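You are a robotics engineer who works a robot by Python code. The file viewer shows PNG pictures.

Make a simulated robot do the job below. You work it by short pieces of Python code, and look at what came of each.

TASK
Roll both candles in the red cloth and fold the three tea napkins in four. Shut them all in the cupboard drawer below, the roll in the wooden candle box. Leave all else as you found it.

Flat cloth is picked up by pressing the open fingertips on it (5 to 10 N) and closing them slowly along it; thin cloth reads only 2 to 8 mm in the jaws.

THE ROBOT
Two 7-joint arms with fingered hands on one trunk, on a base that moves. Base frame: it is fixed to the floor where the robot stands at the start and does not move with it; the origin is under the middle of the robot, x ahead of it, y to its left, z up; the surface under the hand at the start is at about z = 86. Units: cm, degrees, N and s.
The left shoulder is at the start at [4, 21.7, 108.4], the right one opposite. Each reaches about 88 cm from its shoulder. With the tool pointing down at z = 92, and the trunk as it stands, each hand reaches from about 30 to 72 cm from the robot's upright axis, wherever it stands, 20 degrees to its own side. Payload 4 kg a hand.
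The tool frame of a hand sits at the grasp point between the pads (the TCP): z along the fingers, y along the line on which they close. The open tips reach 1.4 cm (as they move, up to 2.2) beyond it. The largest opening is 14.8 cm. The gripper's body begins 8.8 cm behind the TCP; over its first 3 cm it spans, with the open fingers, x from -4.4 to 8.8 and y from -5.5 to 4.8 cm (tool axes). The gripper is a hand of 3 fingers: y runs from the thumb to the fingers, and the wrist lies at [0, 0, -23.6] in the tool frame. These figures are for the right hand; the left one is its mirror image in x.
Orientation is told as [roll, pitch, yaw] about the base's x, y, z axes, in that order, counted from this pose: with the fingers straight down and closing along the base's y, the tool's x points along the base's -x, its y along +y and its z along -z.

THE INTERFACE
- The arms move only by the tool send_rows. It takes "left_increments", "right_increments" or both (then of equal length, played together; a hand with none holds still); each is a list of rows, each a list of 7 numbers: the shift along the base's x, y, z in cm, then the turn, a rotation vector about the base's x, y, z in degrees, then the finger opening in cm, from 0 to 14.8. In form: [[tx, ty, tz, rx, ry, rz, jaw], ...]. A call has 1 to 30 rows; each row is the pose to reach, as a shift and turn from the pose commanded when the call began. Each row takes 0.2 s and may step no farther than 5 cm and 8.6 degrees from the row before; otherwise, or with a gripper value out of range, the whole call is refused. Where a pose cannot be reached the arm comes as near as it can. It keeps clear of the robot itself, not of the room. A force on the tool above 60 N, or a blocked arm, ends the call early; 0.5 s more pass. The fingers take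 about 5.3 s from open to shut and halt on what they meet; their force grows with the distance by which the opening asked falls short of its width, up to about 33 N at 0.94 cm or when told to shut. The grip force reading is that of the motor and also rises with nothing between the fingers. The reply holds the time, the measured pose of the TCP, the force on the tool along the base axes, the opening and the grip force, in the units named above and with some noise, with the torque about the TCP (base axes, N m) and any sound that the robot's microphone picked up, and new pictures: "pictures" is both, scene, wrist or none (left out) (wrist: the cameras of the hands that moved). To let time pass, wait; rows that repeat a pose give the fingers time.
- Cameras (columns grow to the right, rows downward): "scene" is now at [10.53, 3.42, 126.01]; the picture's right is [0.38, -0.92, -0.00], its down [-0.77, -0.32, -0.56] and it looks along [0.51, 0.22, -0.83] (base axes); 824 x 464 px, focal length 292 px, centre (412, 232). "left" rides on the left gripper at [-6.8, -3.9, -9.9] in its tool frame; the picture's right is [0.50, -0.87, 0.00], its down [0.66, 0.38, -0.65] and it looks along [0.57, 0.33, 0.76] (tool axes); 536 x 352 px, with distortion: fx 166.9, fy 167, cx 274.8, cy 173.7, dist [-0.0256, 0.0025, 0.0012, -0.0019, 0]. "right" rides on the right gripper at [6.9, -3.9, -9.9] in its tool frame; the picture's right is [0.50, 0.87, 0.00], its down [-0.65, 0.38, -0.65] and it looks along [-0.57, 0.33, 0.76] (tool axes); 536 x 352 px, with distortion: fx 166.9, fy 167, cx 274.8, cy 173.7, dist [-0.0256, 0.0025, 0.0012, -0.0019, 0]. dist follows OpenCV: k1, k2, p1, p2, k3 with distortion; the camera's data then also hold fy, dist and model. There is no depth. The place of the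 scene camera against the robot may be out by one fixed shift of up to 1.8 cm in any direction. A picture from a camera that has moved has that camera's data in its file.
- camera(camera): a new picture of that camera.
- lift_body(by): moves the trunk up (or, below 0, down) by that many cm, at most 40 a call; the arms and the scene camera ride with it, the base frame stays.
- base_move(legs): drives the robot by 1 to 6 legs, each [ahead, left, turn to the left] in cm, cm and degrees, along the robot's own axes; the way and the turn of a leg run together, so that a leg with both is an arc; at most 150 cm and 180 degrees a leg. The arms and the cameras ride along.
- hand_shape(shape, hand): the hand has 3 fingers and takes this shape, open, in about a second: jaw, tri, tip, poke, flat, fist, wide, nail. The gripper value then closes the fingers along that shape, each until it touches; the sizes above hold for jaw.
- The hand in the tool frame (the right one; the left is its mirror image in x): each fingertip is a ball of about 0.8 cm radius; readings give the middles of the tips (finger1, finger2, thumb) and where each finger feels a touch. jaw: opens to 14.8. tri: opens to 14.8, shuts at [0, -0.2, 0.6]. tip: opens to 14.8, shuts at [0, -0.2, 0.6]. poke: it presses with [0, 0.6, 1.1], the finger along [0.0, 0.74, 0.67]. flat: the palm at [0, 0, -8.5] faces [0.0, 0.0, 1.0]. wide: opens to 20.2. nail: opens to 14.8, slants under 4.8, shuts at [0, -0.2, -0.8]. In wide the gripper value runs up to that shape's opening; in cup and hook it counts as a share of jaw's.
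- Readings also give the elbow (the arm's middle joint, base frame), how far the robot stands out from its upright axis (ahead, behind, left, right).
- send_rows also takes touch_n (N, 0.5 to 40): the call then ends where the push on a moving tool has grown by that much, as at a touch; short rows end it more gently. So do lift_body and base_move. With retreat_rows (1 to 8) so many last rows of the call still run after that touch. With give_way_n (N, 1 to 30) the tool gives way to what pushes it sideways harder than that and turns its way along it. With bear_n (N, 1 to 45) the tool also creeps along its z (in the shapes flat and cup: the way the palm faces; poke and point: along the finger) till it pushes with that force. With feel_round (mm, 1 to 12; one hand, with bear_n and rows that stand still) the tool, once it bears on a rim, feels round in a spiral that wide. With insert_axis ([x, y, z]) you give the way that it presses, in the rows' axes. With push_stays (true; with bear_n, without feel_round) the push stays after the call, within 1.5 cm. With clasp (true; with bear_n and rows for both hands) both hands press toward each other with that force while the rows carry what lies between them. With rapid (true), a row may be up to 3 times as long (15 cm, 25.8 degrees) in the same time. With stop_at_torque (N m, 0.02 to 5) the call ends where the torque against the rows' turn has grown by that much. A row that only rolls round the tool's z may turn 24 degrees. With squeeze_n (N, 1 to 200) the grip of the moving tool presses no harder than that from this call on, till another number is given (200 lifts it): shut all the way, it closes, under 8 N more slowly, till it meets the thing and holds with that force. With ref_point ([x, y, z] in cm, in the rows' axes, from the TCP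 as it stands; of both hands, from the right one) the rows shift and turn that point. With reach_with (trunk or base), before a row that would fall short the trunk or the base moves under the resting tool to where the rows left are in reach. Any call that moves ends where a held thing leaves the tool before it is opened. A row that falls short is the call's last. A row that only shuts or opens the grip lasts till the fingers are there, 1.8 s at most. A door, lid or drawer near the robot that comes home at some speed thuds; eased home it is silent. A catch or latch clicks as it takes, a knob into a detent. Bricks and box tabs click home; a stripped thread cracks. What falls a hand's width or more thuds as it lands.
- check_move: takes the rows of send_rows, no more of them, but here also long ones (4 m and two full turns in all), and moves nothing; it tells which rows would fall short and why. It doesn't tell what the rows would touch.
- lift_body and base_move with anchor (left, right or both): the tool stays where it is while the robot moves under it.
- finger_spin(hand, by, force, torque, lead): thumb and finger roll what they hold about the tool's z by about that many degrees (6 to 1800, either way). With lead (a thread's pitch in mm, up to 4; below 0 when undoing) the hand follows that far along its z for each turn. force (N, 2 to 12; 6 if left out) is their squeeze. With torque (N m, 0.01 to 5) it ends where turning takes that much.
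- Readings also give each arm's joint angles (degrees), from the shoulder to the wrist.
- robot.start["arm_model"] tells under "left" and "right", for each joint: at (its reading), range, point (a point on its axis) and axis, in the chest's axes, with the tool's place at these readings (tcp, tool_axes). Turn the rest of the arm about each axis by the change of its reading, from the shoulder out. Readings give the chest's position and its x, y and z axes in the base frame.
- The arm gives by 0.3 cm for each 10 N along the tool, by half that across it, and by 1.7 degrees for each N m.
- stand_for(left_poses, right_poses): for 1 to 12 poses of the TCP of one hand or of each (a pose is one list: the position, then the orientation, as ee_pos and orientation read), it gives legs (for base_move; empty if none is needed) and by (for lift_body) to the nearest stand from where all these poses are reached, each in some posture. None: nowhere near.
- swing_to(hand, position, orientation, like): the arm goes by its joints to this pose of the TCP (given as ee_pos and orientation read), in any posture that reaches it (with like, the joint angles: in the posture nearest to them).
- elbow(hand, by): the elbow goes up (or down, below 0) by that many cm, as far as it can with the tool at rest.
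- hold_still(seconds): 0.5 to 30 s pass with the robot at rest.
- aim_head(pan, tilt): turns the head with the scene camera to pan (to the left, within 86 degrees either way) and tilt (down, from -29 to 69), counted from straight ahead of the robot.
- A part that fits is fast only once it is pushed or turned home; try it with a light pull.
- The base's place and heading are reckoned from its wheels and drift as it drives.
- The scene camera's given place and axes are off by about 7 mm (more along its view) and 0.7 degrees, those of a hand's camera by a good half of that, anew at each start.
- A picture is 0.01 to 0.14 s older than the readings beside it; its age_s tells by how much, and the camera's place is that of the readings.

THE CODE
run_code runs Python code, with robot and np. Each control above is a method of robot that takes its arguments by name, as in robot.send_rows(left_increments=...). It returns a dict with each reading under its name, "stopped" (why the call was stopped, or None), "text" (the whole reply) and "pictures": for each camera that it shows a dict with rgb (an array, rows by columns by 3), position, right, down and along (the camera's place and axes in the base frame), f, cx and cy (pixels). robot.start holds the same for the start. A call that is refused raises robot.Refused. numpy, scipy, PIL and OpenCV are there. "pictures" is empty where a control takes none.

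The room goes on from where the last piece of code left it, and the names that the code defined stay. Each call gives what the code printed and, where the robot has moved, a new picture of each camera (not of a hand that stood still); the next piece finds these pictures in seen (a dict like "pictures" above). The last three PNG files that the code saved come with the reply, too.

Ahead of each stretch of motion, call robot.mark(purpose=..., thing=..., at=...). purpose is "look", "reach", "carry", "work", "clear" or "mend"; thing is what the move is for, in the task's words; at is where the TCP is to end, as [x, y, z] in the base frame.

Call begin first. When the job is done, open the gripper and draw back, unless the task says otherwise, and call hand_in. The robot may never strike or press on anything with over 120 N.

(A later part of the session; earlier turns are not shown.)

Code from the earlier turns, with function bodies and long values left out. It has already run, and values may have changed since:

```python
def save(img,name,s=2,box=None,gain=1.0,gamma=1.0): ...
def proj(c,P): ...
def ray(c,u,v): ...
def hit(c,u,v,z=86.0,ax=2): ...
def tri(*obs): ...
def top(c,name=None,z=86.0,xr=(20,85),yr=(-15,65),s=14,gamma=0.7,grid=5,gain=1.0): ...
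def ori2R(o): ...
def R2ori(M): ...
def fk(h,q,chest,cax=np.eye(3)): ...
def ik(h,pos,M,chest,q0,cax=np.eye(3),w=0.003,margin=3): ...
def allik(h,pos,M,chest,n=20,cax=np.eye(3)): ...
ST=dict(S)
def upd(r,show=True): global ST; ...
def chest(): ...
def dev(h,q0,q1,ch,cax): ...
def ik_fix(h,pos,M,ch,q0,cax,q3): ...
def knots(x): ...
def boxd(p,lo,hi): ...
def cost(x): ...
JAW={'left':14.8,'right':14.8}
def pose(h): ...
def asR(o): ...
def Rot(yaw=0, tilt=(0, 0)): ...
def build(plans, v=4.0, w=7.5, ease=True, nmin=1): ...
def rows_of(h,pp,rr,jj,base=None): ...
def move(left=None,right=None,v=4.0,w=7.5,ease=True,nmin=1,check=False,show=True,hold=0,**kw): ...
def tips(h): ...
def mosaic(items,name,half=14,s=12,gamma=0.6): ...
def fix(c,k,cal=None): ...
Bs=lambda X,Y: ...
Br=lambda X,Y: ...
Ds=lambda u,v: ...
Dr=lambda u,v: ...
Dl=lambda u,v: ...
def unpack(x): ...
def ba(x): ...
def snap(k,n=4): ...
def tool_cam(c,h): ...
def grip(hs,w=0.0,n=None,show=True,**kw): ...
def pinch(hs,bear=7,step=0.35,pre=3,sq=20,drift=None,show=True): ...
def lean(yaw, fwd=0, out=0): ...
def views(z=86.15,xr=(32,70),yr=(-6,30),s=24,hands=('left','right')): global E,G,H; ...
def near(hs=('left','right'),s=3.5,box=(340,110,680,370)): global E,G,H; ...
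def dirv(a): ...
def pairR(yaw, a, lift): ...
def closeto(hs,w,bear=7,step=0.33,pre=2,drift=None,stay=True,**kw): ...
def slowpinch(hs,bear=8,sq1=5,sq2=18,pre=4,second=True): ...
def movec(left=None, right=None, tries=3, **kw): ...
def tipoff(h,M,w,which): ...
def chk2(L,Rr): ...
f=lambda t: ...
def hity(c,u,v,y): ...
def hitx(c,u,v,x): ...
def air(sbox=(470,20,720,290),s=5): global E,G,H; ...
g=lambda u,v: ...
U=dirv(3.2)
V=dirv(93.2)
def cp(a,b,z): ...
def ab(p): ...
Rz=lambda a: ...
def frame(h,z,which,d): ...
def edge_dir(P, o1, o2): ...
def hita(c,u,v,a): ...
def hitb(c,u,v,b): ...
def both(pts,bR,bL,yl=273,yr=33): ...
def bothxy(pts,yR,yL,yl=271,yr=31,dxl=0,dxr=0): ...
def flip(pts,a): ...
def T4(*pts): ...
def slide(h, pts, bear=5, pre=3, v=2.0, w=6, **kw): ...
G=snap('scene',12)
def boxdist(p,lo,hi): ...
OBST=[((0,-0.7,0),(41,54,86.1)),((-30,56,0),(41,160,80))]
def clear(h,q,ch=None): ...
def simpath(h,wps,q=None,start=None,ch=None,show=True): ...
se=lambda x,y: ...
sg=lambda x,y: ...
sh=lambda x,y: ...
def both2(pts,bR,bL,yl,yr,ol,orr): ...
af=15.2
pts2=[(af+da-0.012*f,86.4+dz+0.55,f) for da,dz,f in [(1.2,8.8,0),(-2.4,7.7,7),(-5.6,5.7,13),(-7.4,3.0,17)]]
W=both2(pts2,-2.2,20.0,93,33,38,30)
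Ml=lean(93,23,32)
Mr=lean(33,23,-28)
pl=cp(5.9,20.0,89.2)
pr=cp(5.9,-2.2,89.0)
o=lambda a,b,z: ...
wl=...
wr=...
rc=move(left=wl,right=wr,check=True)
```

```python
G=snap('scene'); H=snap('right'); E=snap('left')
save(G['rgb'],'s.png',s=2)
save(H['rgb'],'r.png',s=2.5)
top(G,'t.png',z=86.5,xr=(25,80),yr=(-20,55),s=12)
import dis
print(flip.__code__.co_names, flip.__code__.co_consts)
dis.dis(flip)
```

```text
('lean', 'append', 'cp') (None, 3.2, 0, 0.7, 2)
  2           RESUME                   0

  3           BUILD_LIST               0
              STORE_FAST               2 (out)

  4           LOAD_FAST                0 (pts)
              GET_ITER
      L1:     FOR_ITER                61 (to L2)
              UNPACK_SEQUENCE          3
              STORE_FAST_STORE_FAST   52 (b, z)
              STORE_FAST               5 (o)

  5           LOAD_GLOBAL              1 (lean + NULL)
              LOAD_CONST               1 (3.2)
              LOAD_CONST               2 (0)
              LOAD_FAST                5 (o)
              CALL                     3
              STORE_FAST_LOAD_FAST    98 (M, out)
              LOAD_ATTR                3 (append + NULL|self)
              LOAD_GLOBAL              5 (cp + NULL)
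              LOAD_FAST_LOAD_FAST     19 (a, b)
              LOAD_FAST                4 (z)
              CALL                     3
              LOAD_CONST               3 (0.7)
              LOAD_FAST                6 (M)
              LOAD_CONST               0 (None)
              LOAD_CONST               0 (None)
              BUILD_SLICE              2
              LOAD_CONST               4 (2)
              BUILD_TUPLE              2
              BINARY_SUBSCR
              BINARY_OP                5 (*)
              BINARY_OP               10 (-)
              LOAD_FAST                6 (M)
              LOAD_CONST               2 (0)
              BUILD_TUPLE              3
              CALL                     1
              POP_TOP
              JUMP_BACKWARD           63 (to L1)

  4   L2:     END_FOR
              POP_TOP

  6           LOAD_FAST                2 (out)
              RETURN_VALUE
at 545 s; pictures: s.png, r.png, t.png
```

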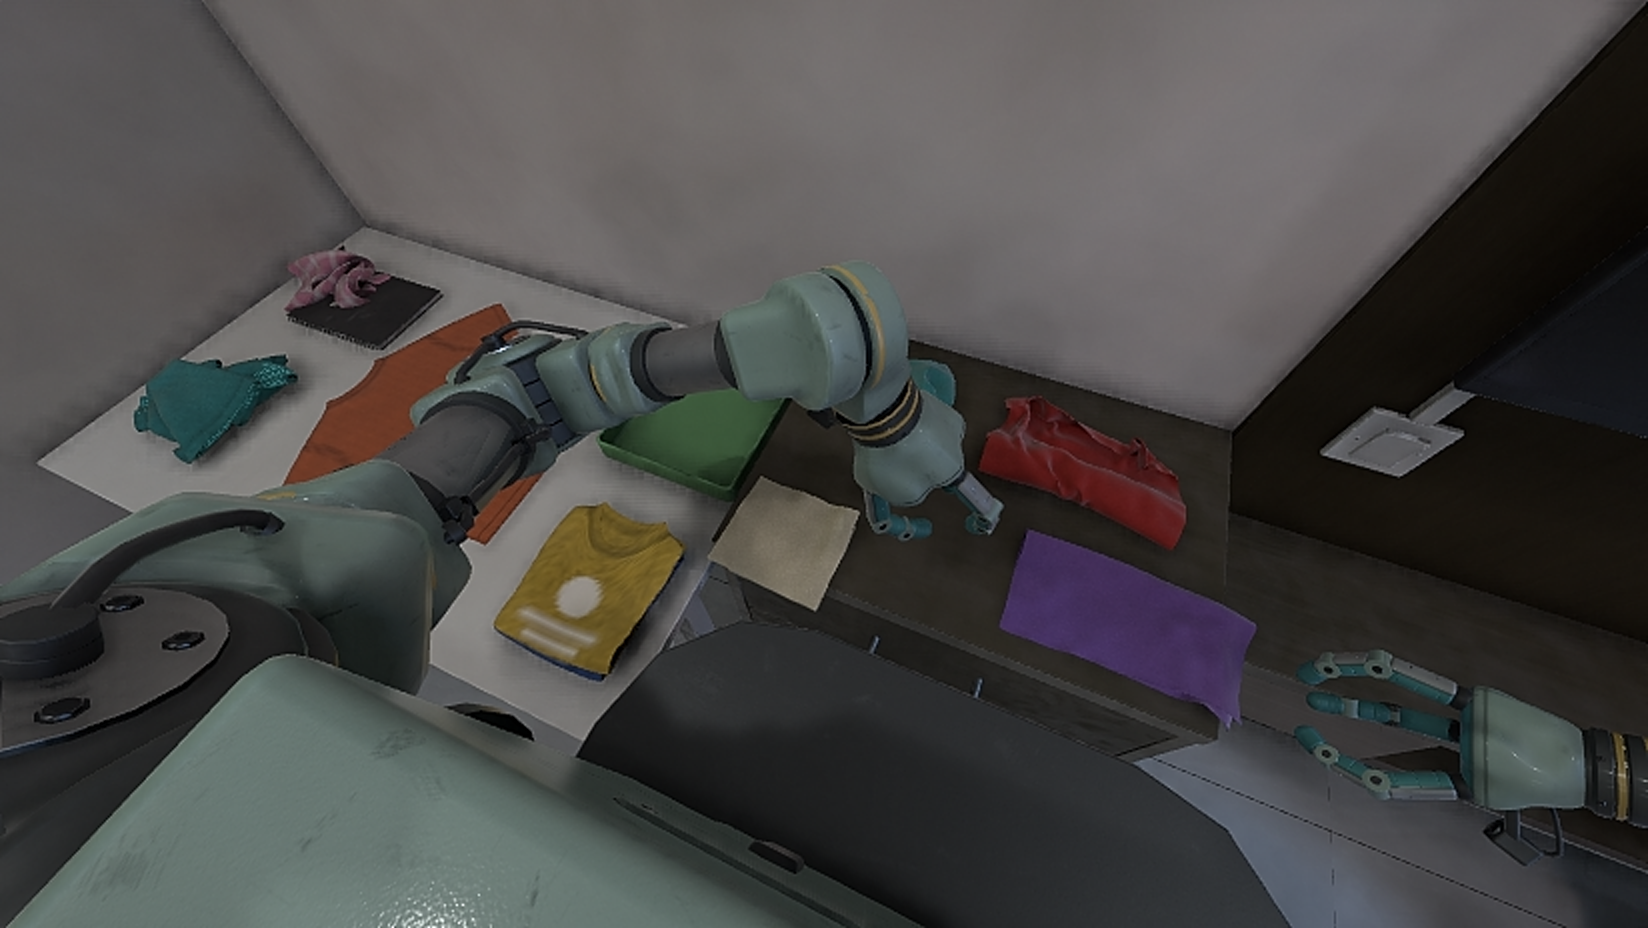

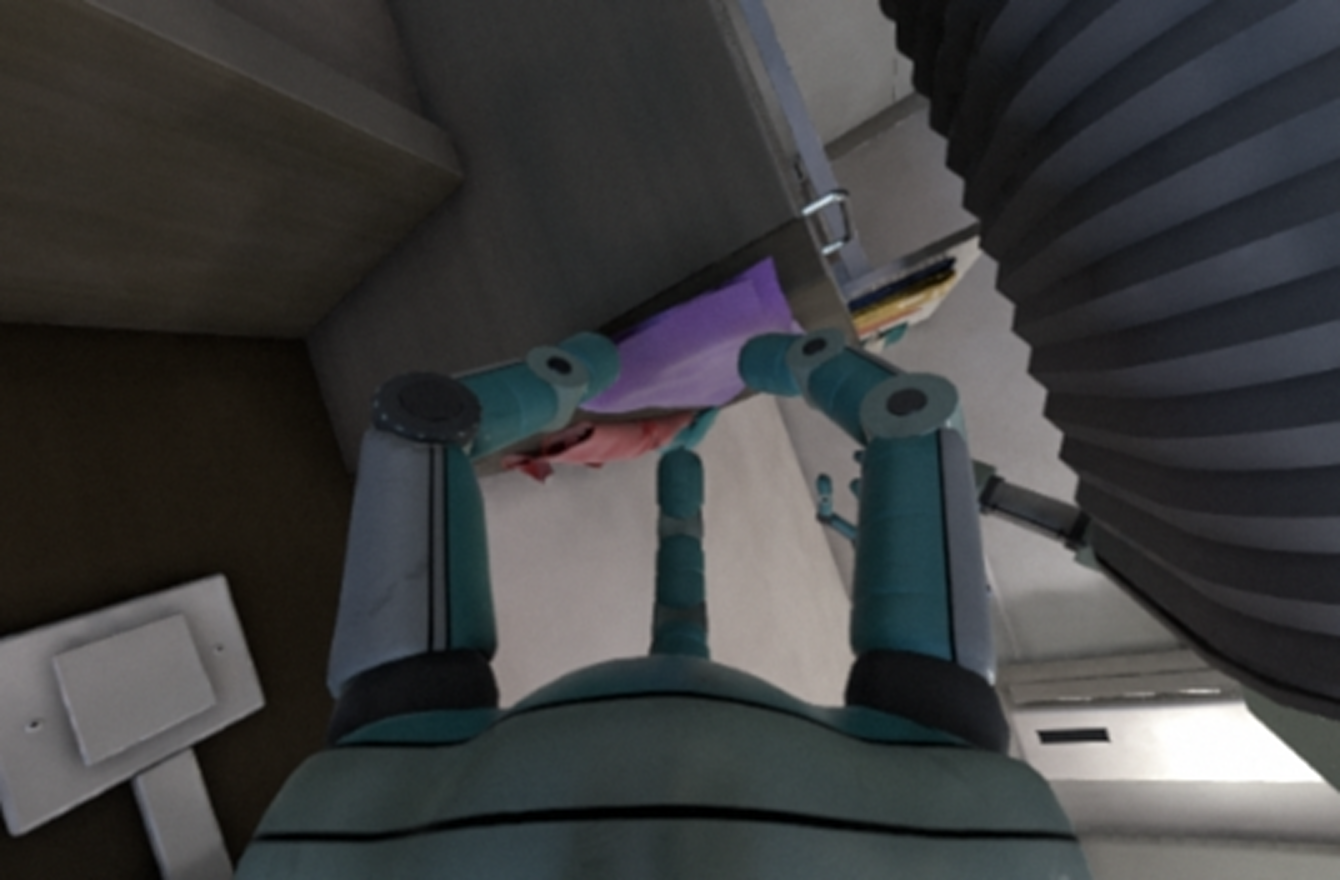

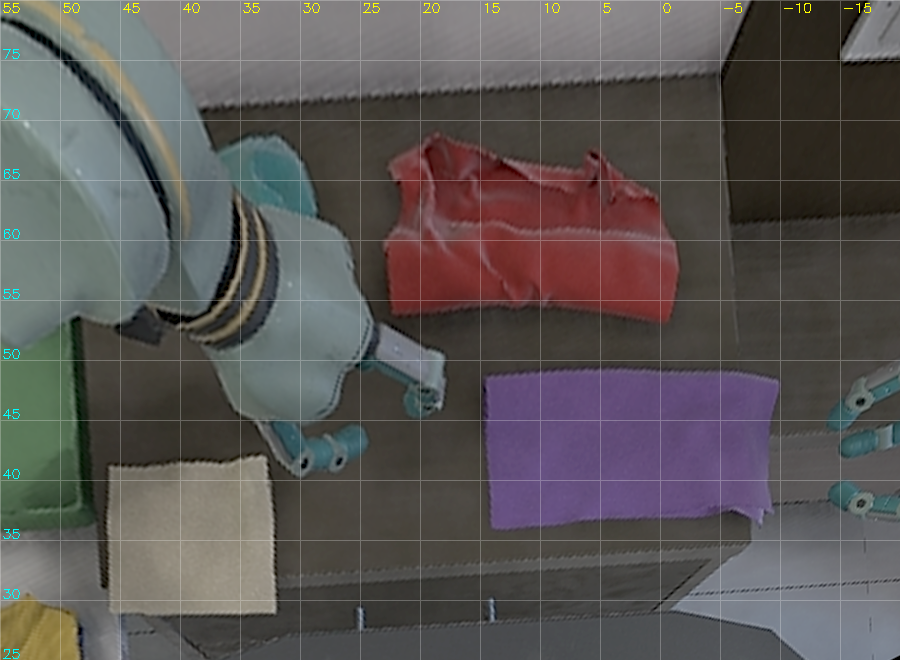

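```python
save(G['rgb'],'s.png',s=8,box=(560,270,700,390),gain=1.4)
save(H['rgb'],'r.png',s=8,box=(210,80,350,190),gain=1.4)
P=tri((G,1229/2,725/2),(H,772/2.5,259/2.5)); print(P, ab(P[0]) if isinstance(P,tuple) else ab(P))
```

```text
(array([37.14, -9.42, 84.54]), array([0.31, 0.31])) [ 2.42 -2.26 84.54]
at 545 s; pictures: s.png, r.png
```

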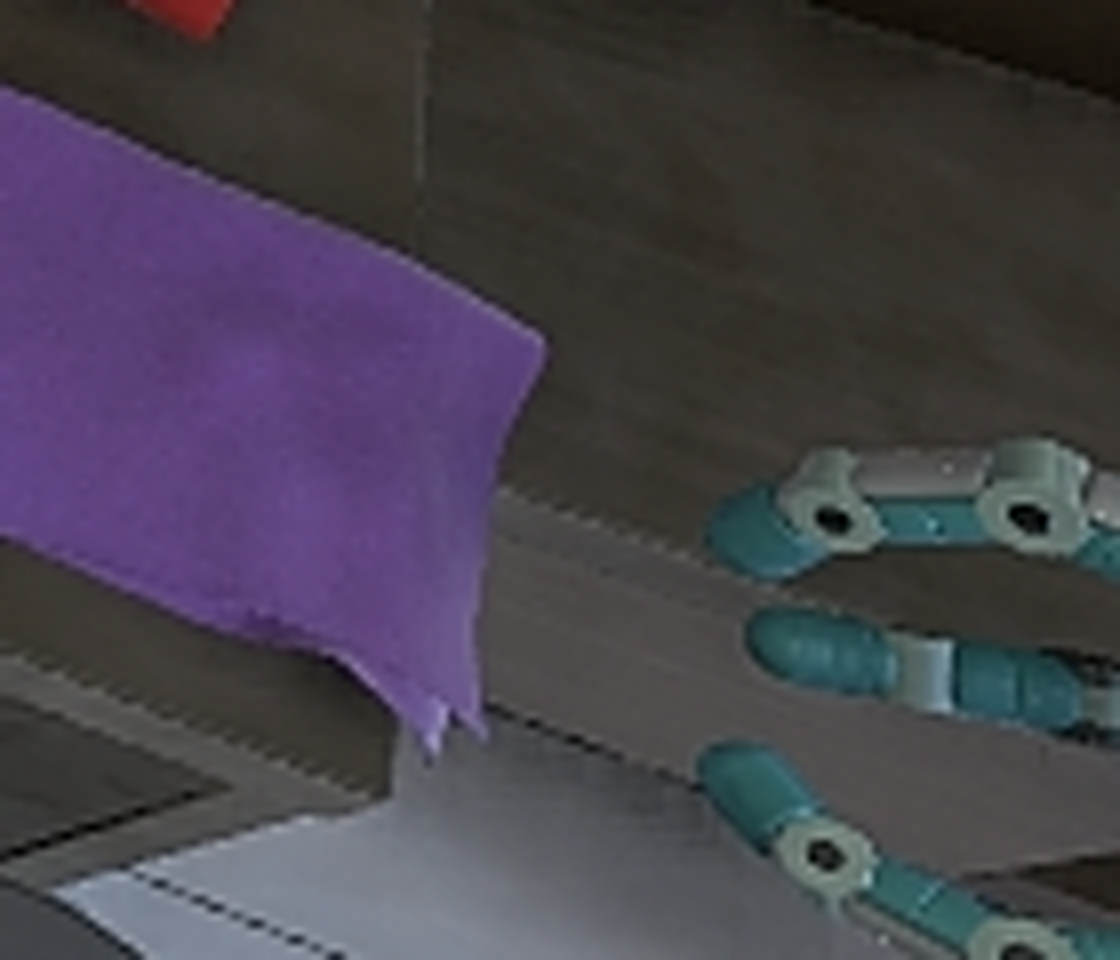

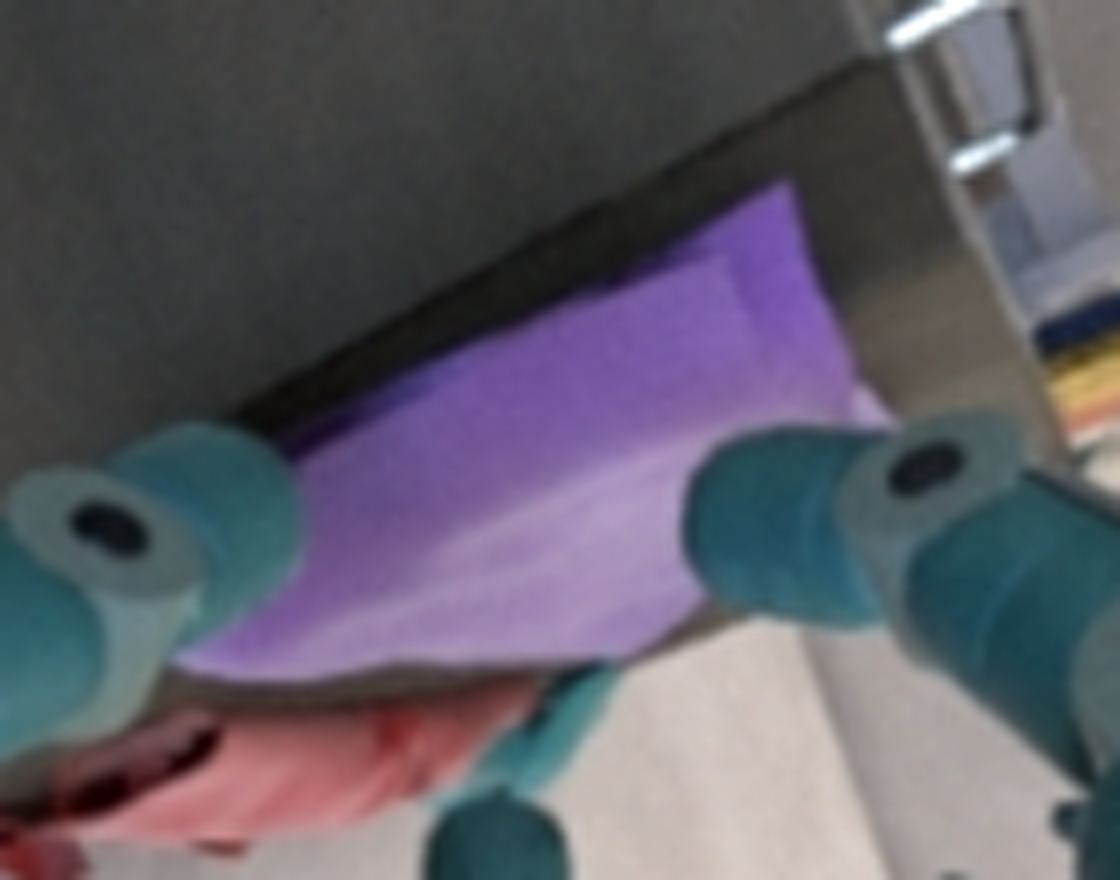

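```python
for nm,(a,b),(c,d) in [('low',(432,762),(790,180)),('up',(485,742),(728,257)),('far',(548,342),(172,660))]:
    P=tri((G,560+a/8,270+b/8),(H,210+c/8,80+d/8)); print(nm,P,ab(P[0]))
A2=8.8
M=lean(3.2,0,-87)
wr=[(cp(A2-1.0,-7.0,87.3),lean(12,4,-72),6.5),(cp(A2,-5.0,85.3),M,7.5)]
simpath('right',wr)
print(ST['right'] if 'right' in ST else ST.keys())
# left hand path toward the teal corner hover
print(JAW)
```

```text
low (array([36.89, -9.49, 84.37]), array([0.08, 0.08])) [ 2.16 -2.31 84.37]
up (array([ 37.76, -10.25,  85.09]), array([0.03, 0.03])) [ 2.99 -3.12 85.09]
far (array([47.79, -9.76, 86.79]), array([0.19, 0.19])) [13.03 -3.19 86.79]
r [ 42.8 -13.9  87.3] q [ 39.  55. -74.  51. -53.  99.   9.] err 0.00 elb [ 22. -32. 112.] wr [ 44. -36.  95.] clear 24.4
r [ 43.7 -11.8  85.3] q [ 41.  35. -84.  11. -62. 142. -14.] err 1.29 elb [ 27. -22. 106.] wr [ 44. -35.  88.] clear 21.8
dict_keys(['stopped', 'text', 'time_s', 'left_ee_pos', 'left_orientation', 'left_ft_force', 'left_wrist_torque', 'left_width', 'left_gripper_force', 'left_shape', 'left_fingertips', 'left_joint angles', 'left_elbow', 'right_ee_pos', 'right_orientation', 'right_ft_force', 'right_wrist_torque', 'right_width', 'right_gripper_force', 'right_shape', 'right_fingertips', 'right_joint angles', 'right_elbow', 'trunk travel left (down, up)', 'robot x, y, heading', 'stands out', 'chest position', 'chest axes', 'head pan, tilt', 'pictures', 'arm_model', "right joints allow a turn about the tool's z of", 'stopped in row 6 (right hand)', 'left_mean force', 'right_mean force', "left joints allow a turn about the tool's z of", 'left_touch', 'stopped in row 5 (right hand)', 'right_touch', 'stopped in row 7 (left hand)', 'stopped in row 6 (left hand)', 'right_still pressing with', 'stopped in row 9 (right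 hand)', 'left_still pressing with', 'right hand out of reach, approached as far as the arm can', 'the left forearm leant on something, up to 29 N', 'stops so far', 'stopped in row 12 (left hand)'])
{'left': 4.0, 'right': 4.5}
at 545 s; pictures: none, as the robot has not moved
```

```python
for o in (-70,-76,-82):
    M=lean(3.2,0,o)
    wr=[(cp(A2-0.8,-6.5,87.6),lean(10,3,o+8),6),(cp(A2,-4.5,86.3),M,6.5),(cp(A2,-1.9,86.3),M,6.5)]
    print(o); simpath('right',wr)
    rc=move(right=wr,check=True,show=False); print(rc['text'][:300])
# left hand: where next?
print(tips('left'))
T2=np.array([56.5,38.4,88.9])
for yaw in (110,200,270):
    simpath('left',[(np.array([45,35,104.]),lean((110+yaw)/2,5,12),4),(np.array([52,43,104.]),lean(yaw,0,0),4)])
```

```text
-70
r [ 43.  -13.3  87.6] q [ 41.  61. -75.  66. -54.  82.  27.] err 0.00 elb [ 21. -35. 115.] wr [ 44. -34.  99.] clear 23.9
r [ 43.6 -11.3  86.3] q [ 41.  53. -76.  53. -52.  94.  26.] err 0.00 elb [ 23. -31. 112.] wr [ 45. -33.  94.] clear 21.7
r [43.5 -8.7 86.3] q [ 40.  54. -75.  59. -51.  87.  31.] err 0.00 elb [ 23. -31. 112.] wr [ 45. -31.  94.] clear 19.3
7 rows: every row is in reach
right fingertips at the last pose, as now bent (base frame): [[40.9, -7.8, 87.5], [46.1, -7.5, 87.5], [43.6, -9.2, 83.3]]
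every row is in reach
right fingertips at the last pose, as now bent (base frame): [[40.9, -7.8, 87.5], [46.1, -7.5, 87.5], [43.6, -9.2, 83.3]]
-76
r [ 43.  -13.3  87.6] q [ 40.  58. -74.  58. -52.  91.  19.] err 0.00 elb [ 21. -33. 113.] wr [ 44. -35.  96.] clear 24.0
r [ 43.6 -11.3  86.3] q [ 41.  49. -77.  43. -53. 106.  16.] err 0.00 elb [ 24. -29. 110.] wr [ 45. -34.  92.] clear 21.8
r [43.5 -8.7 86.3] q [ 39.  50. -75.  50. -50.  97.  22.] err 0.00 elb [ 23. -30. 110.] wr [ 45. -32.  92.] clear 19.3
8 rows: every row is in reach
right fingertips at the last pose, as now bent (base frame): [[40.9, -7.9, 87.6], [46.1, -7.6, 87.6], [43.5, -8.9, 83.2]]
every row is in reach
right fingertips at the last pose, as now bent (base frame): [[40.9, -7.9, 87.6], [46.1, -7.6, 87.6], [43.5, -8.9, 83.2]]
-82
r [ 43.  -13.3  87.6] q [ 40.  54. -75.  49. -53. 102.  10.] err 0.00 elb [ 23. -32. 112.] wr [ 44. -36.  94.] clear 24.1
r [ 43.6 -11.3  86.3] q [ 41.  42. -79.  28. -56. 122.   3.] err 0.00 elb [ 26. -26. 108.] wr [ 45. -35.  90.] clear 21.9
r [43.5 -8.7 86.3] q [ 39.  45. -76.  39. -51. 110.  12.] err 0.00 elb [ 24. -27. 108.] wr [ 45. -32.  90.] clear 19.3
9 rows: every row is in reach
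right fingertips at the last pose, as now bent (base frame): [[40.9, -8.0, 87.7], [46.1, -7.8, 87.7], [43.5, -8.5, 83.2]]
every row is in reach
right fingertips at the last pose, as now bent (base frame): [[40.9, -8.0, 87.7], [46.1, -7.8, 87.7], [43.5, -8.5, 83.2]]
[[ 37.13  24.35  98.43]
 [ 38.33  20.24 100.62]
 [ 41.63  23.53  99.68]]
l [ 45.  35. 104.] q [  64.   41.  -59.  114.  118. -119.  -58.] err 0.00 elb [ 28.  62. 118.] wr [ 43.  40. 127.] clear 28.3
l [ 52.  43. 104.] q [  72.   37.  -65.   90.  123. -131.  -68.] err 0.00 elb [ 31.  60. 122.] wr [ 52.  43. 128.] clear 35.7
l [ 45.  35. 104.] q [  67.   42.  -64.  114.  117. -114.  -15.] err 0.00 elb [ 28.  62. 120.] wr [ 43.  40. 127.] clear 27.8
l [ 52.  43. 104.] q [  79.   39.  -76.   90.  122. -120.   16.] err 0.00 elb [ 31.  61. 125.] wr [ 52.  43. 128.] clear 35.6
l [ 45.  35. 104.] q [  69.   42.  -67.  114.  116. -111.   19.] err 0.00 elb [ 28.  63. 121.] wr [ 43.  40. 127.] clear 27.3
l [ 52.  43. 104.] q [  84.   39.  -84.   90.  122. -113.   83.] err 0.00 elb [ 31.  61. 127.] wr [ 52.  43. 128.] clear 35.6
at 545 s; pictures: scene
```

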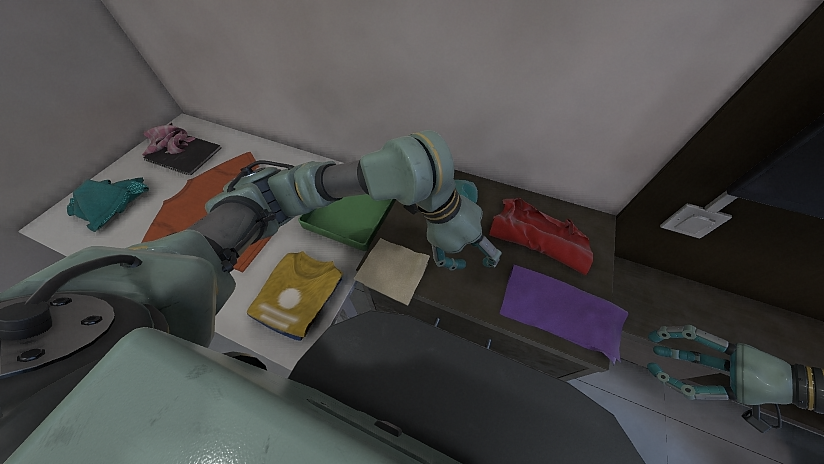

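```python
o=-76; M=lean(3.2,0,o)
wr=[(cp(A2-0.8,-6.5,87.6),lean(10,3,o+8),6),(cp(A2,-4.5,86.1),M,6.8),(cp(A2,-3.2,86.1),M,6.8)]
wl=[(np.array([43,32,103.5]),lean(170,5,20),4),(np.array([48,42,105.]),lean(240,0,18),4),(np.array([50,46,104.5]),lean(290,0,20),4)]
simpath('left',wl)
rc=move(left=wl,right=wr,check=True,show=False); print(rc['text'][:120])
if 'every row' in rc['text']:
    robot.mark(purpose='reach',thing='purple tea napkin (overhanging end)',at=list(cp(A2,-1.9,86.1)))
    r=move(left=wl,right=wr)
    G=snap('scene'); H=snap('right'); E=snap('left')
    save(G['rgb'],'s.png',s=8,box=(560,270,700,390),gain=1.4)
    save(H['rgb'],'r.png',s=4,box=(140,60,410,260),gain=1.4)
    save(E['rgb'],'e.png',s=2.5,gain=1.2)
```

```text
l [ 43.   32.  103.5] q [  62.   43.  -60.  118.  113. -106.   -2.] err 0.00 elb [ 27.  63. 118.] wr [ 41.  40. 126.] clear 27.3
l [ 48.  42. 105.] q [  73.   49.  -69.   99.  126. -105.   46.] err 0.00 elb [ 25.  66. 123.] wr [ 48.  49. 127.] clear 34.5
l [ 50.   46.  104.5] q [ 78.  52. -76.  90. 129. -99.  83.] err 0.00 elb [ 25.  67. 125.] wr [ 50.  54. 127.] clear 35.7
27 rows: left hand would fall short: row 26, 27 (row 26: joint 6, 7 at its end (1 is at the shoulder); short by 0.3 cm and 69.0 degrees; another posture of the arm reaches the last pose; with reach_with the robot looks for a place from which the rows are in reach)
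left fingertips at the last pose, as now bent (base frame): [[52.1, 44.1, 104.6], [50.5, 48.3, 103.1], [47.4, 44.9, 104.2]]
right fingertips at the last pose, as now bent (base frame): [[41.0, -9.2, 87.4], [46.2, -8.9, 87.4], [43.6, -10.1, 83.0]]
left hand would fall short: row 26, 27 (row 26: joint 6, 7 at its end (1 is at the shoulder); short by 0.3 cm and 69.0 d
at 545 s; pictures: scene
```

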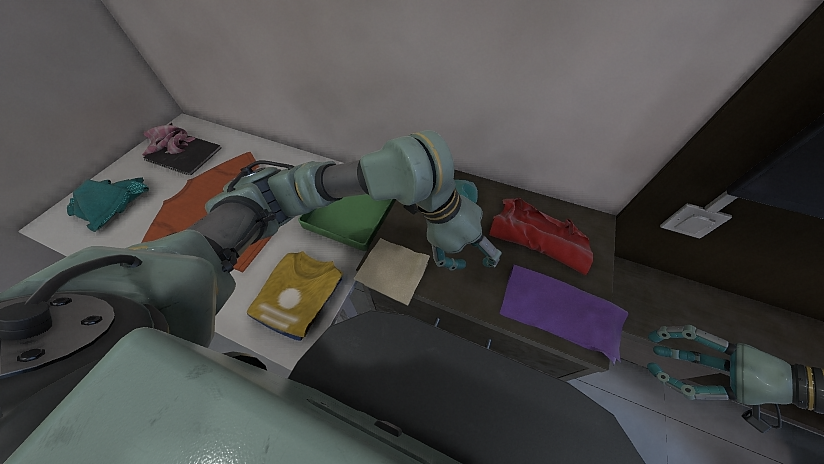

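```python
am=robot.start['arm_model']
for h in ('left','right'):
    j=am[h]
    print(h,[x['range'] for x in (j['joints'] if 'joints' in j else j)] if not isinstance(j,list) else [x['range'] for x in j])
for yaw in (260,275,290):
  for k in range(2):
    wl=[(np.array([43,32,103.5]),lean(110+(yaw-110)*.33,5,20),4),(np.array([48,42,105.]),lean(110+(yaw-110)*.72,0,18),4),(np.array([50,46,104.5]),lean(yaw,0,20),4)]
    rc=move(left=wl,right=wr,check=True,show=False); print(yaw,rc['text'][:160])
```

```text
Traceback (most recent call last):
  File "code188", line 4, in <module>
    print(h,[x['range'] for x in (j['joints'] if 'joints' in j else j)] if not isinstance(j,list) else [x['range'] for x in j])
             ~^^^^^^^^^
TypeError: string indices must be integers, not 'str'
at 545 s; pictures: none, as the robot has not moved
```

```python
print(am['left'].keys()); print(am['left'].get('range'), am['right'].get('range'))
for yaw in (260,275,290):
  for k in range(2):
    wl=[(np.array([43,32,103.5]),lean(110+(yaw-110)*.33,5,20),4),(np.array([48,42,105.]),lean(110+(yaw-110)*.72,0,18),4),(np.array([50,46,104.5]),lean(yaw,0,20),4)]
    rc=move(left=wl,right=wr,check=True,show=False); print(yaw,rc['text'][:160])
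```

```text
dict_keys(['at', 'range', 'point', 'axis', 'slides', 'tcp', 'tool_axes'])
[[-66.0, 170.0], [-23.0, 147.0], [-147.0, 147.0], [2.0, 144.0], [-164.0, 164.0], [-164.0, 164.0], [-172.0, 172.0]] [[-66.0, 170.0], [-23.0, 147.0], [-147.0, 147.0], [2.0, 144.0], [-164.0, 164.0], [-164.0, 164.0], [-172.0, 172.0]]
23 rows: every row is in reach
left fingertips at the last pose, as now bent (base frame): [[51.0, 43.3, 104.9], [51.8, 47.7, 103.3], [47.3, 46.2, 103.8]]
right fingertips at the last pose, as now bent (base frame): [[41.0, -9.2, 87.4], [46.2, -8.9, 87.4], [43.6, -10.1, 83.0]]
260 every row is in reach
left fingertips at the last pose, as now bent (base frame): [[51.0, 43.3, 104.9], [51.8, 47.7, 103.3], [47.3, 46.2, 103.8]]
right fingerti
23 rows: every row is in reach
left fingertips at the last pose, as now bent (base frame): [[51.0, 43.3, 104.9], [51.8, 47.7, 103.3], [47.3, 46.2, 103.8]]
right fingertips at the last pose, as now bent (base frame): [[41.0, -9.2, 87.4], [46.2, -8.9, 87.4], [43.6, -10.1, 83.0]]
260 every row is in reach
left fingertips at the last pose, as now bent (base frame): [[51.0, 43.3, 104.9], [51.8, 47.7, 103.3], [47.3, 46.2, 103.8]]
right fingerti
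25 rows: every row is in reach
left fingertips at the last pose, as now bent (base frame): [[51.6, 43.7, 104.8], [51.2, 48.1, 103.2], [47.2, 45.5, 104.0]]
right fingertips at the last pose, as now bent (base frame): [[41.0, -9.2, 87.4], [46.2, -8.9, 87.4], [43.6, -10.1, 83.0]]
275 every row is in reach
left fingertips at the last pose, as now bent (base frame): [[51.6, 43.7, 104.8], [51.2, 48.1, 103.2], [47.2, 45.5, 104.0]]
right fingerti
25 rows: every row is in reach
left fingertips at the last pose, as now bent (base frame): [[51.6, 43.7, 104.8], [51.2, 48.1, 103.2], [47.2, 45.5, 104.0]]
right fingertips at the last pose, as now bent (base frame): [[41.0, -9.2, 87.4], [46.2, -8.9, 87.4], [43.6, -10.1, 83.0]]
275 every row is in reach
left fingertips at the last pose, as now bent (base frame): [[51.6, 43.7, 104.8], [51.2, 48.1, 103.2], [47.2, 45.5, 104.0]]
right fingerti
27 rows: left hand would fall short: row 26, 27 (row 26: joint 6, 7 at its end (1 is at the shoulder); short by 0.3 cm and 69.0 degrees; another posture of the arm reaches the last pose; with reach_with the robot looks for a place from which the rows are in reach)
left fingertips at the last pose, as now bent (base frame): [[52.1, 44.1, 104.6], [50.5, 48.3, 103.1], [47.4, 44.9, 104.2]]
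right fingertips at the last pose, as now bent (base frame): [[41.0, -9.2, 87.4], [46.2, -8.9, 87.4], [43.6, -10.1, 83.0]]
290 left hand would fall short: row 26, 27 (row 26: joint 6, 7 at its end (1 is at the shoulder); short by 0.3 cm and 69.0 degrees; another posture of the arm reach
27 rows: left hand would fall short: row 26, 27 (row 26: joint 6, 7 at its end (1 is at the shoulder); short by 0.3 cm and 69.0 degrees; another posture of the arm reaches the last pose; with reach_with the robot looks for a place from which the rows are in reach)
left fingertips at the last pose, as now bent (base frame): [[52.1, 44.1, 104.6], [50.5, 48.3, 103.1], [47.4, 44.9, 104.2]]
right fingertips at the last pose, as now bent (base frame): [[41.0, -9.2, 87.4], [46.2, -8.9, 87.4], [43.6, -10.1, 83.0]]
290 left hand would fall short: row 26, 27 (row 26: joint 6, 7 at its end (1 is at the shoulder); short by 0.3 cm and 69.0 degrees; another posture of the arm reach
at 545 s; pictures: scene
```

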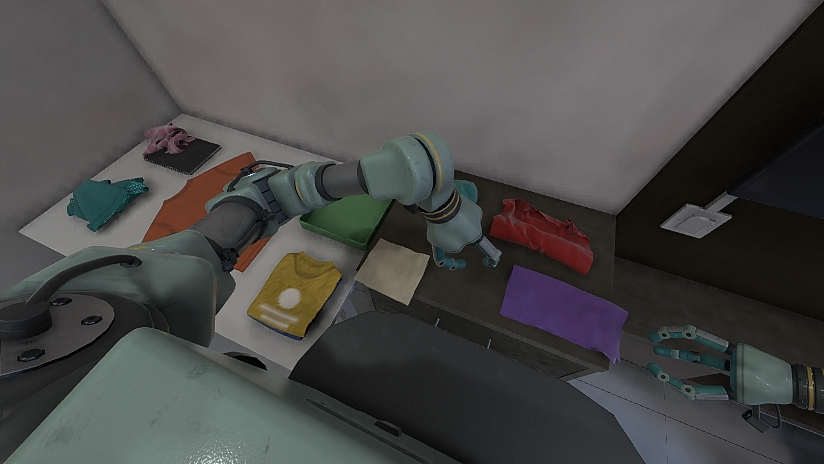

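```python
yaw=275
wl=[(np.array([43,32,103.5]),lean(110+(yaw-110)*.33,5,20),4),(np.array([48,42,105.]),lean(110+(yaw-110)*.72,0,18),4),(np.array([50,46,104.5]),lean(yaw,0,20),4)]
robot.mark(purpose='reach',thing='purple tea napkin (overhanging end)',at=list(cp(A2,-1.9,86.1)))
r=move(left=wl,right=wr)
G=snap('scene'); H=snap('right'); E=snap('left')
save(G['rgb'],'s.png',s=8,box=(560,270,700,390),gain=1.4)
save(H['rgb'],'r.png',s=4,box=(140,60,410,260),gain=1.4)
save(E['rgb'],'e.png',s=2.5,gain=1.2)
```

```text
t=550.8 stop=None
  l p=[50.02, 46.0, 104.49] o=[-0.4, -19.9, -85.1] F=[0.5, -1.4, 2.0] w=4.06 g=0.2 q=[77, 52, -74, 91, 128, -99, 69]
  r p=[43.61, -9.91, 86.11] o=[76.0, 0.2, 3.2] F=[-2.8, 1.1, -1.5] w=6.67 g=0.1 q=[40, 50, -77, 47, -49, 100, 18]
   ["left joints allow a turn about the tool's z of: [280.0, -110.0]", "right joints allow a turn about the tool's z of: [180.0, -190.0]", 'stops so far: 1']
at 551 s; pictures: scene, right, left, s.png, r.png, e.png
```

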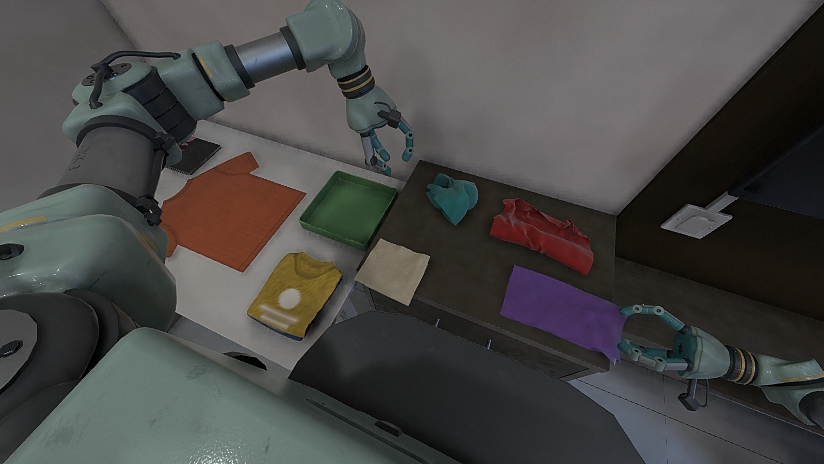

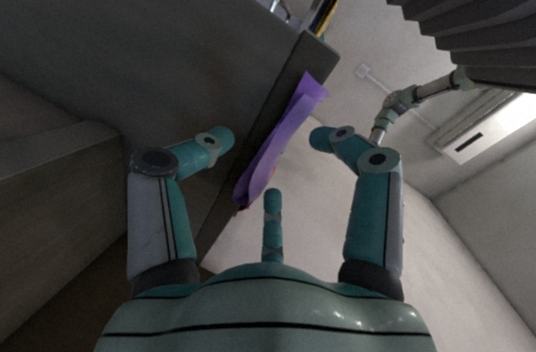

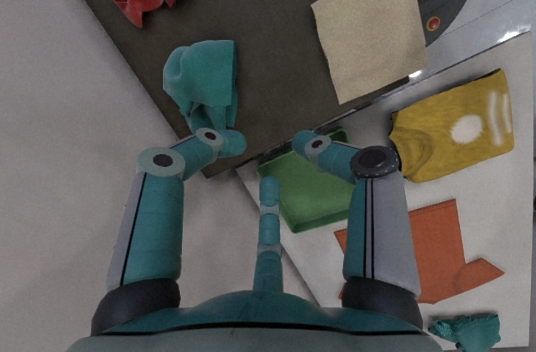

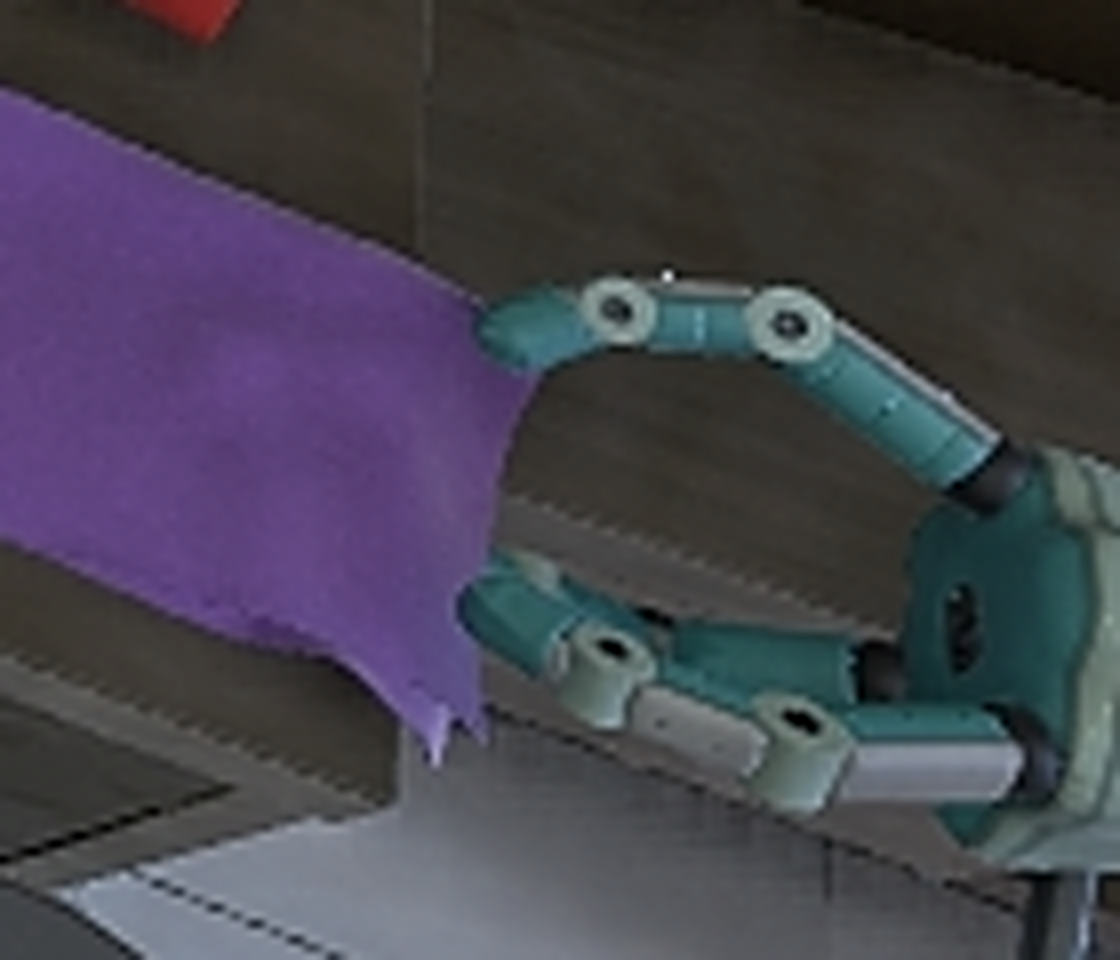

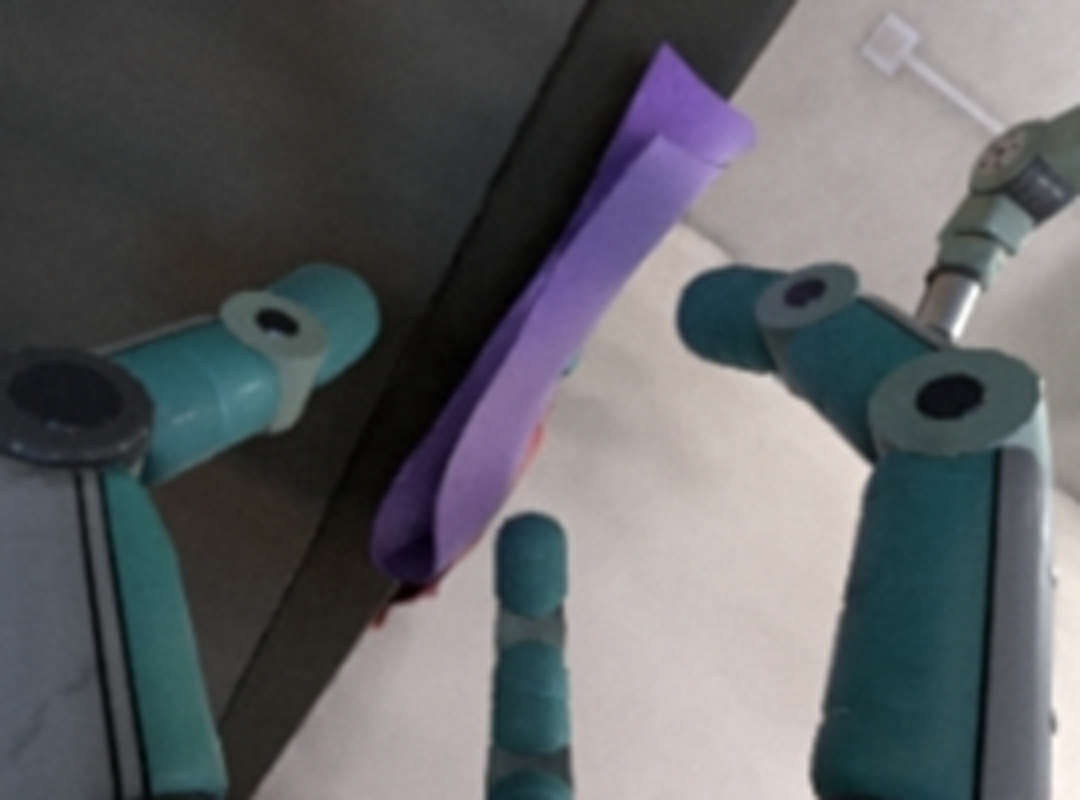

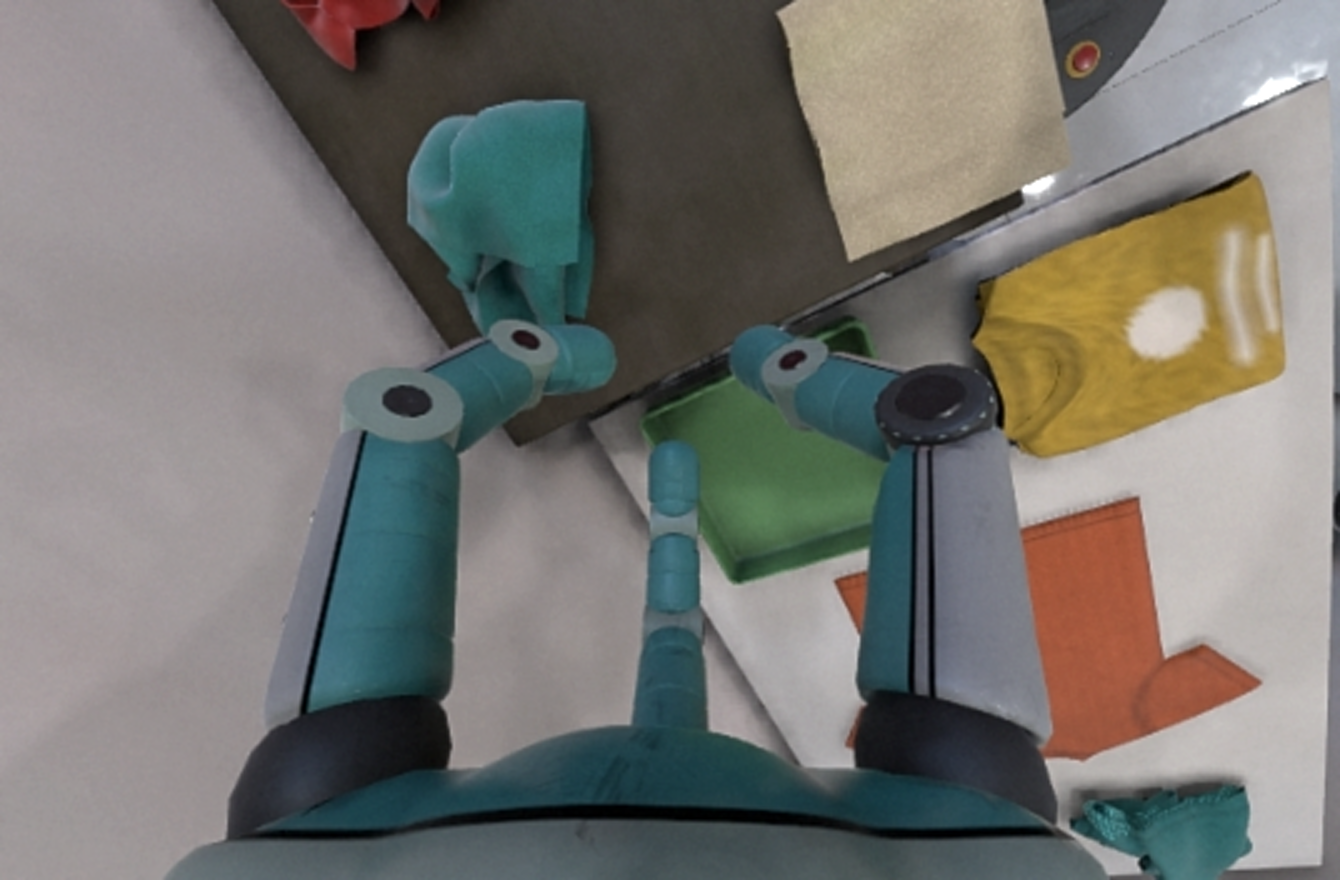

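```python
M=lean(3.2,0,-76)
r=move(right=[(cp(A2,-2.1,86.1),M,6.0),(cp(A2,-2.1,86.9),M,4.0),(cp(A2,-2.1,87.5),M,2.4)],v=0.5,hold=2)
H=snap('right'); save(H['rgb'],'r0.png',s=4,box=(140,60,410,260),gain=1.4)
r=grip('right',0,squeeze_n=16)
G=snap('scene'); H=snap('right')
save(G['rgb'],'s.png',s=6,box=(480,240,700,390),gain=1.4)
save(H['rgb'],'r.png',s=4,box=(140,60,410,260),gain=1.4)
```

```text
t=553.7 stop=None
  l p=[50.01, 46.02, 104.46] o=[-0.4, -19.9, -85.1] F=[0.5, -1.0, 2.1] w=4.06 g=0.1 q=[77, 52, -74, 91, 128, -99, 69]
  r p=[43.46, -8.93, 87.47] o=[76.0, 0.3, 3.2] F=[-2.5, 1.6, -1.7] w=2.3 g=0.0 q=[40, 52, -76, 55, -47, 95, 23]
   ["right joints allow a turn about the tool's z of: [160.0, -200.0]", 'stops so far: 1']
t=555.7 stop=None
  l p=[50.03, 45.97, 104.46] o=[-0.4, -19.9, -85.1] F=[0.5, -1.3, 2.1] w=4.06 g=0.1 q=[77, 52, -74, 91, 128, -99, 69]
  r p=[43.46, -9.06, 87.42] o=[75.9, 0.3, 3.2] F=[-2.3, -1.1, -1.6] w=0.0 g=16.2 q=[40, 52, -76, 54, -47, 95, 23]
   ['right_touch: [-, -, [0.41, -1.21, 1.7]]']
at 561 s; pictures: scene, right, r0.png, s.png, r.png
```

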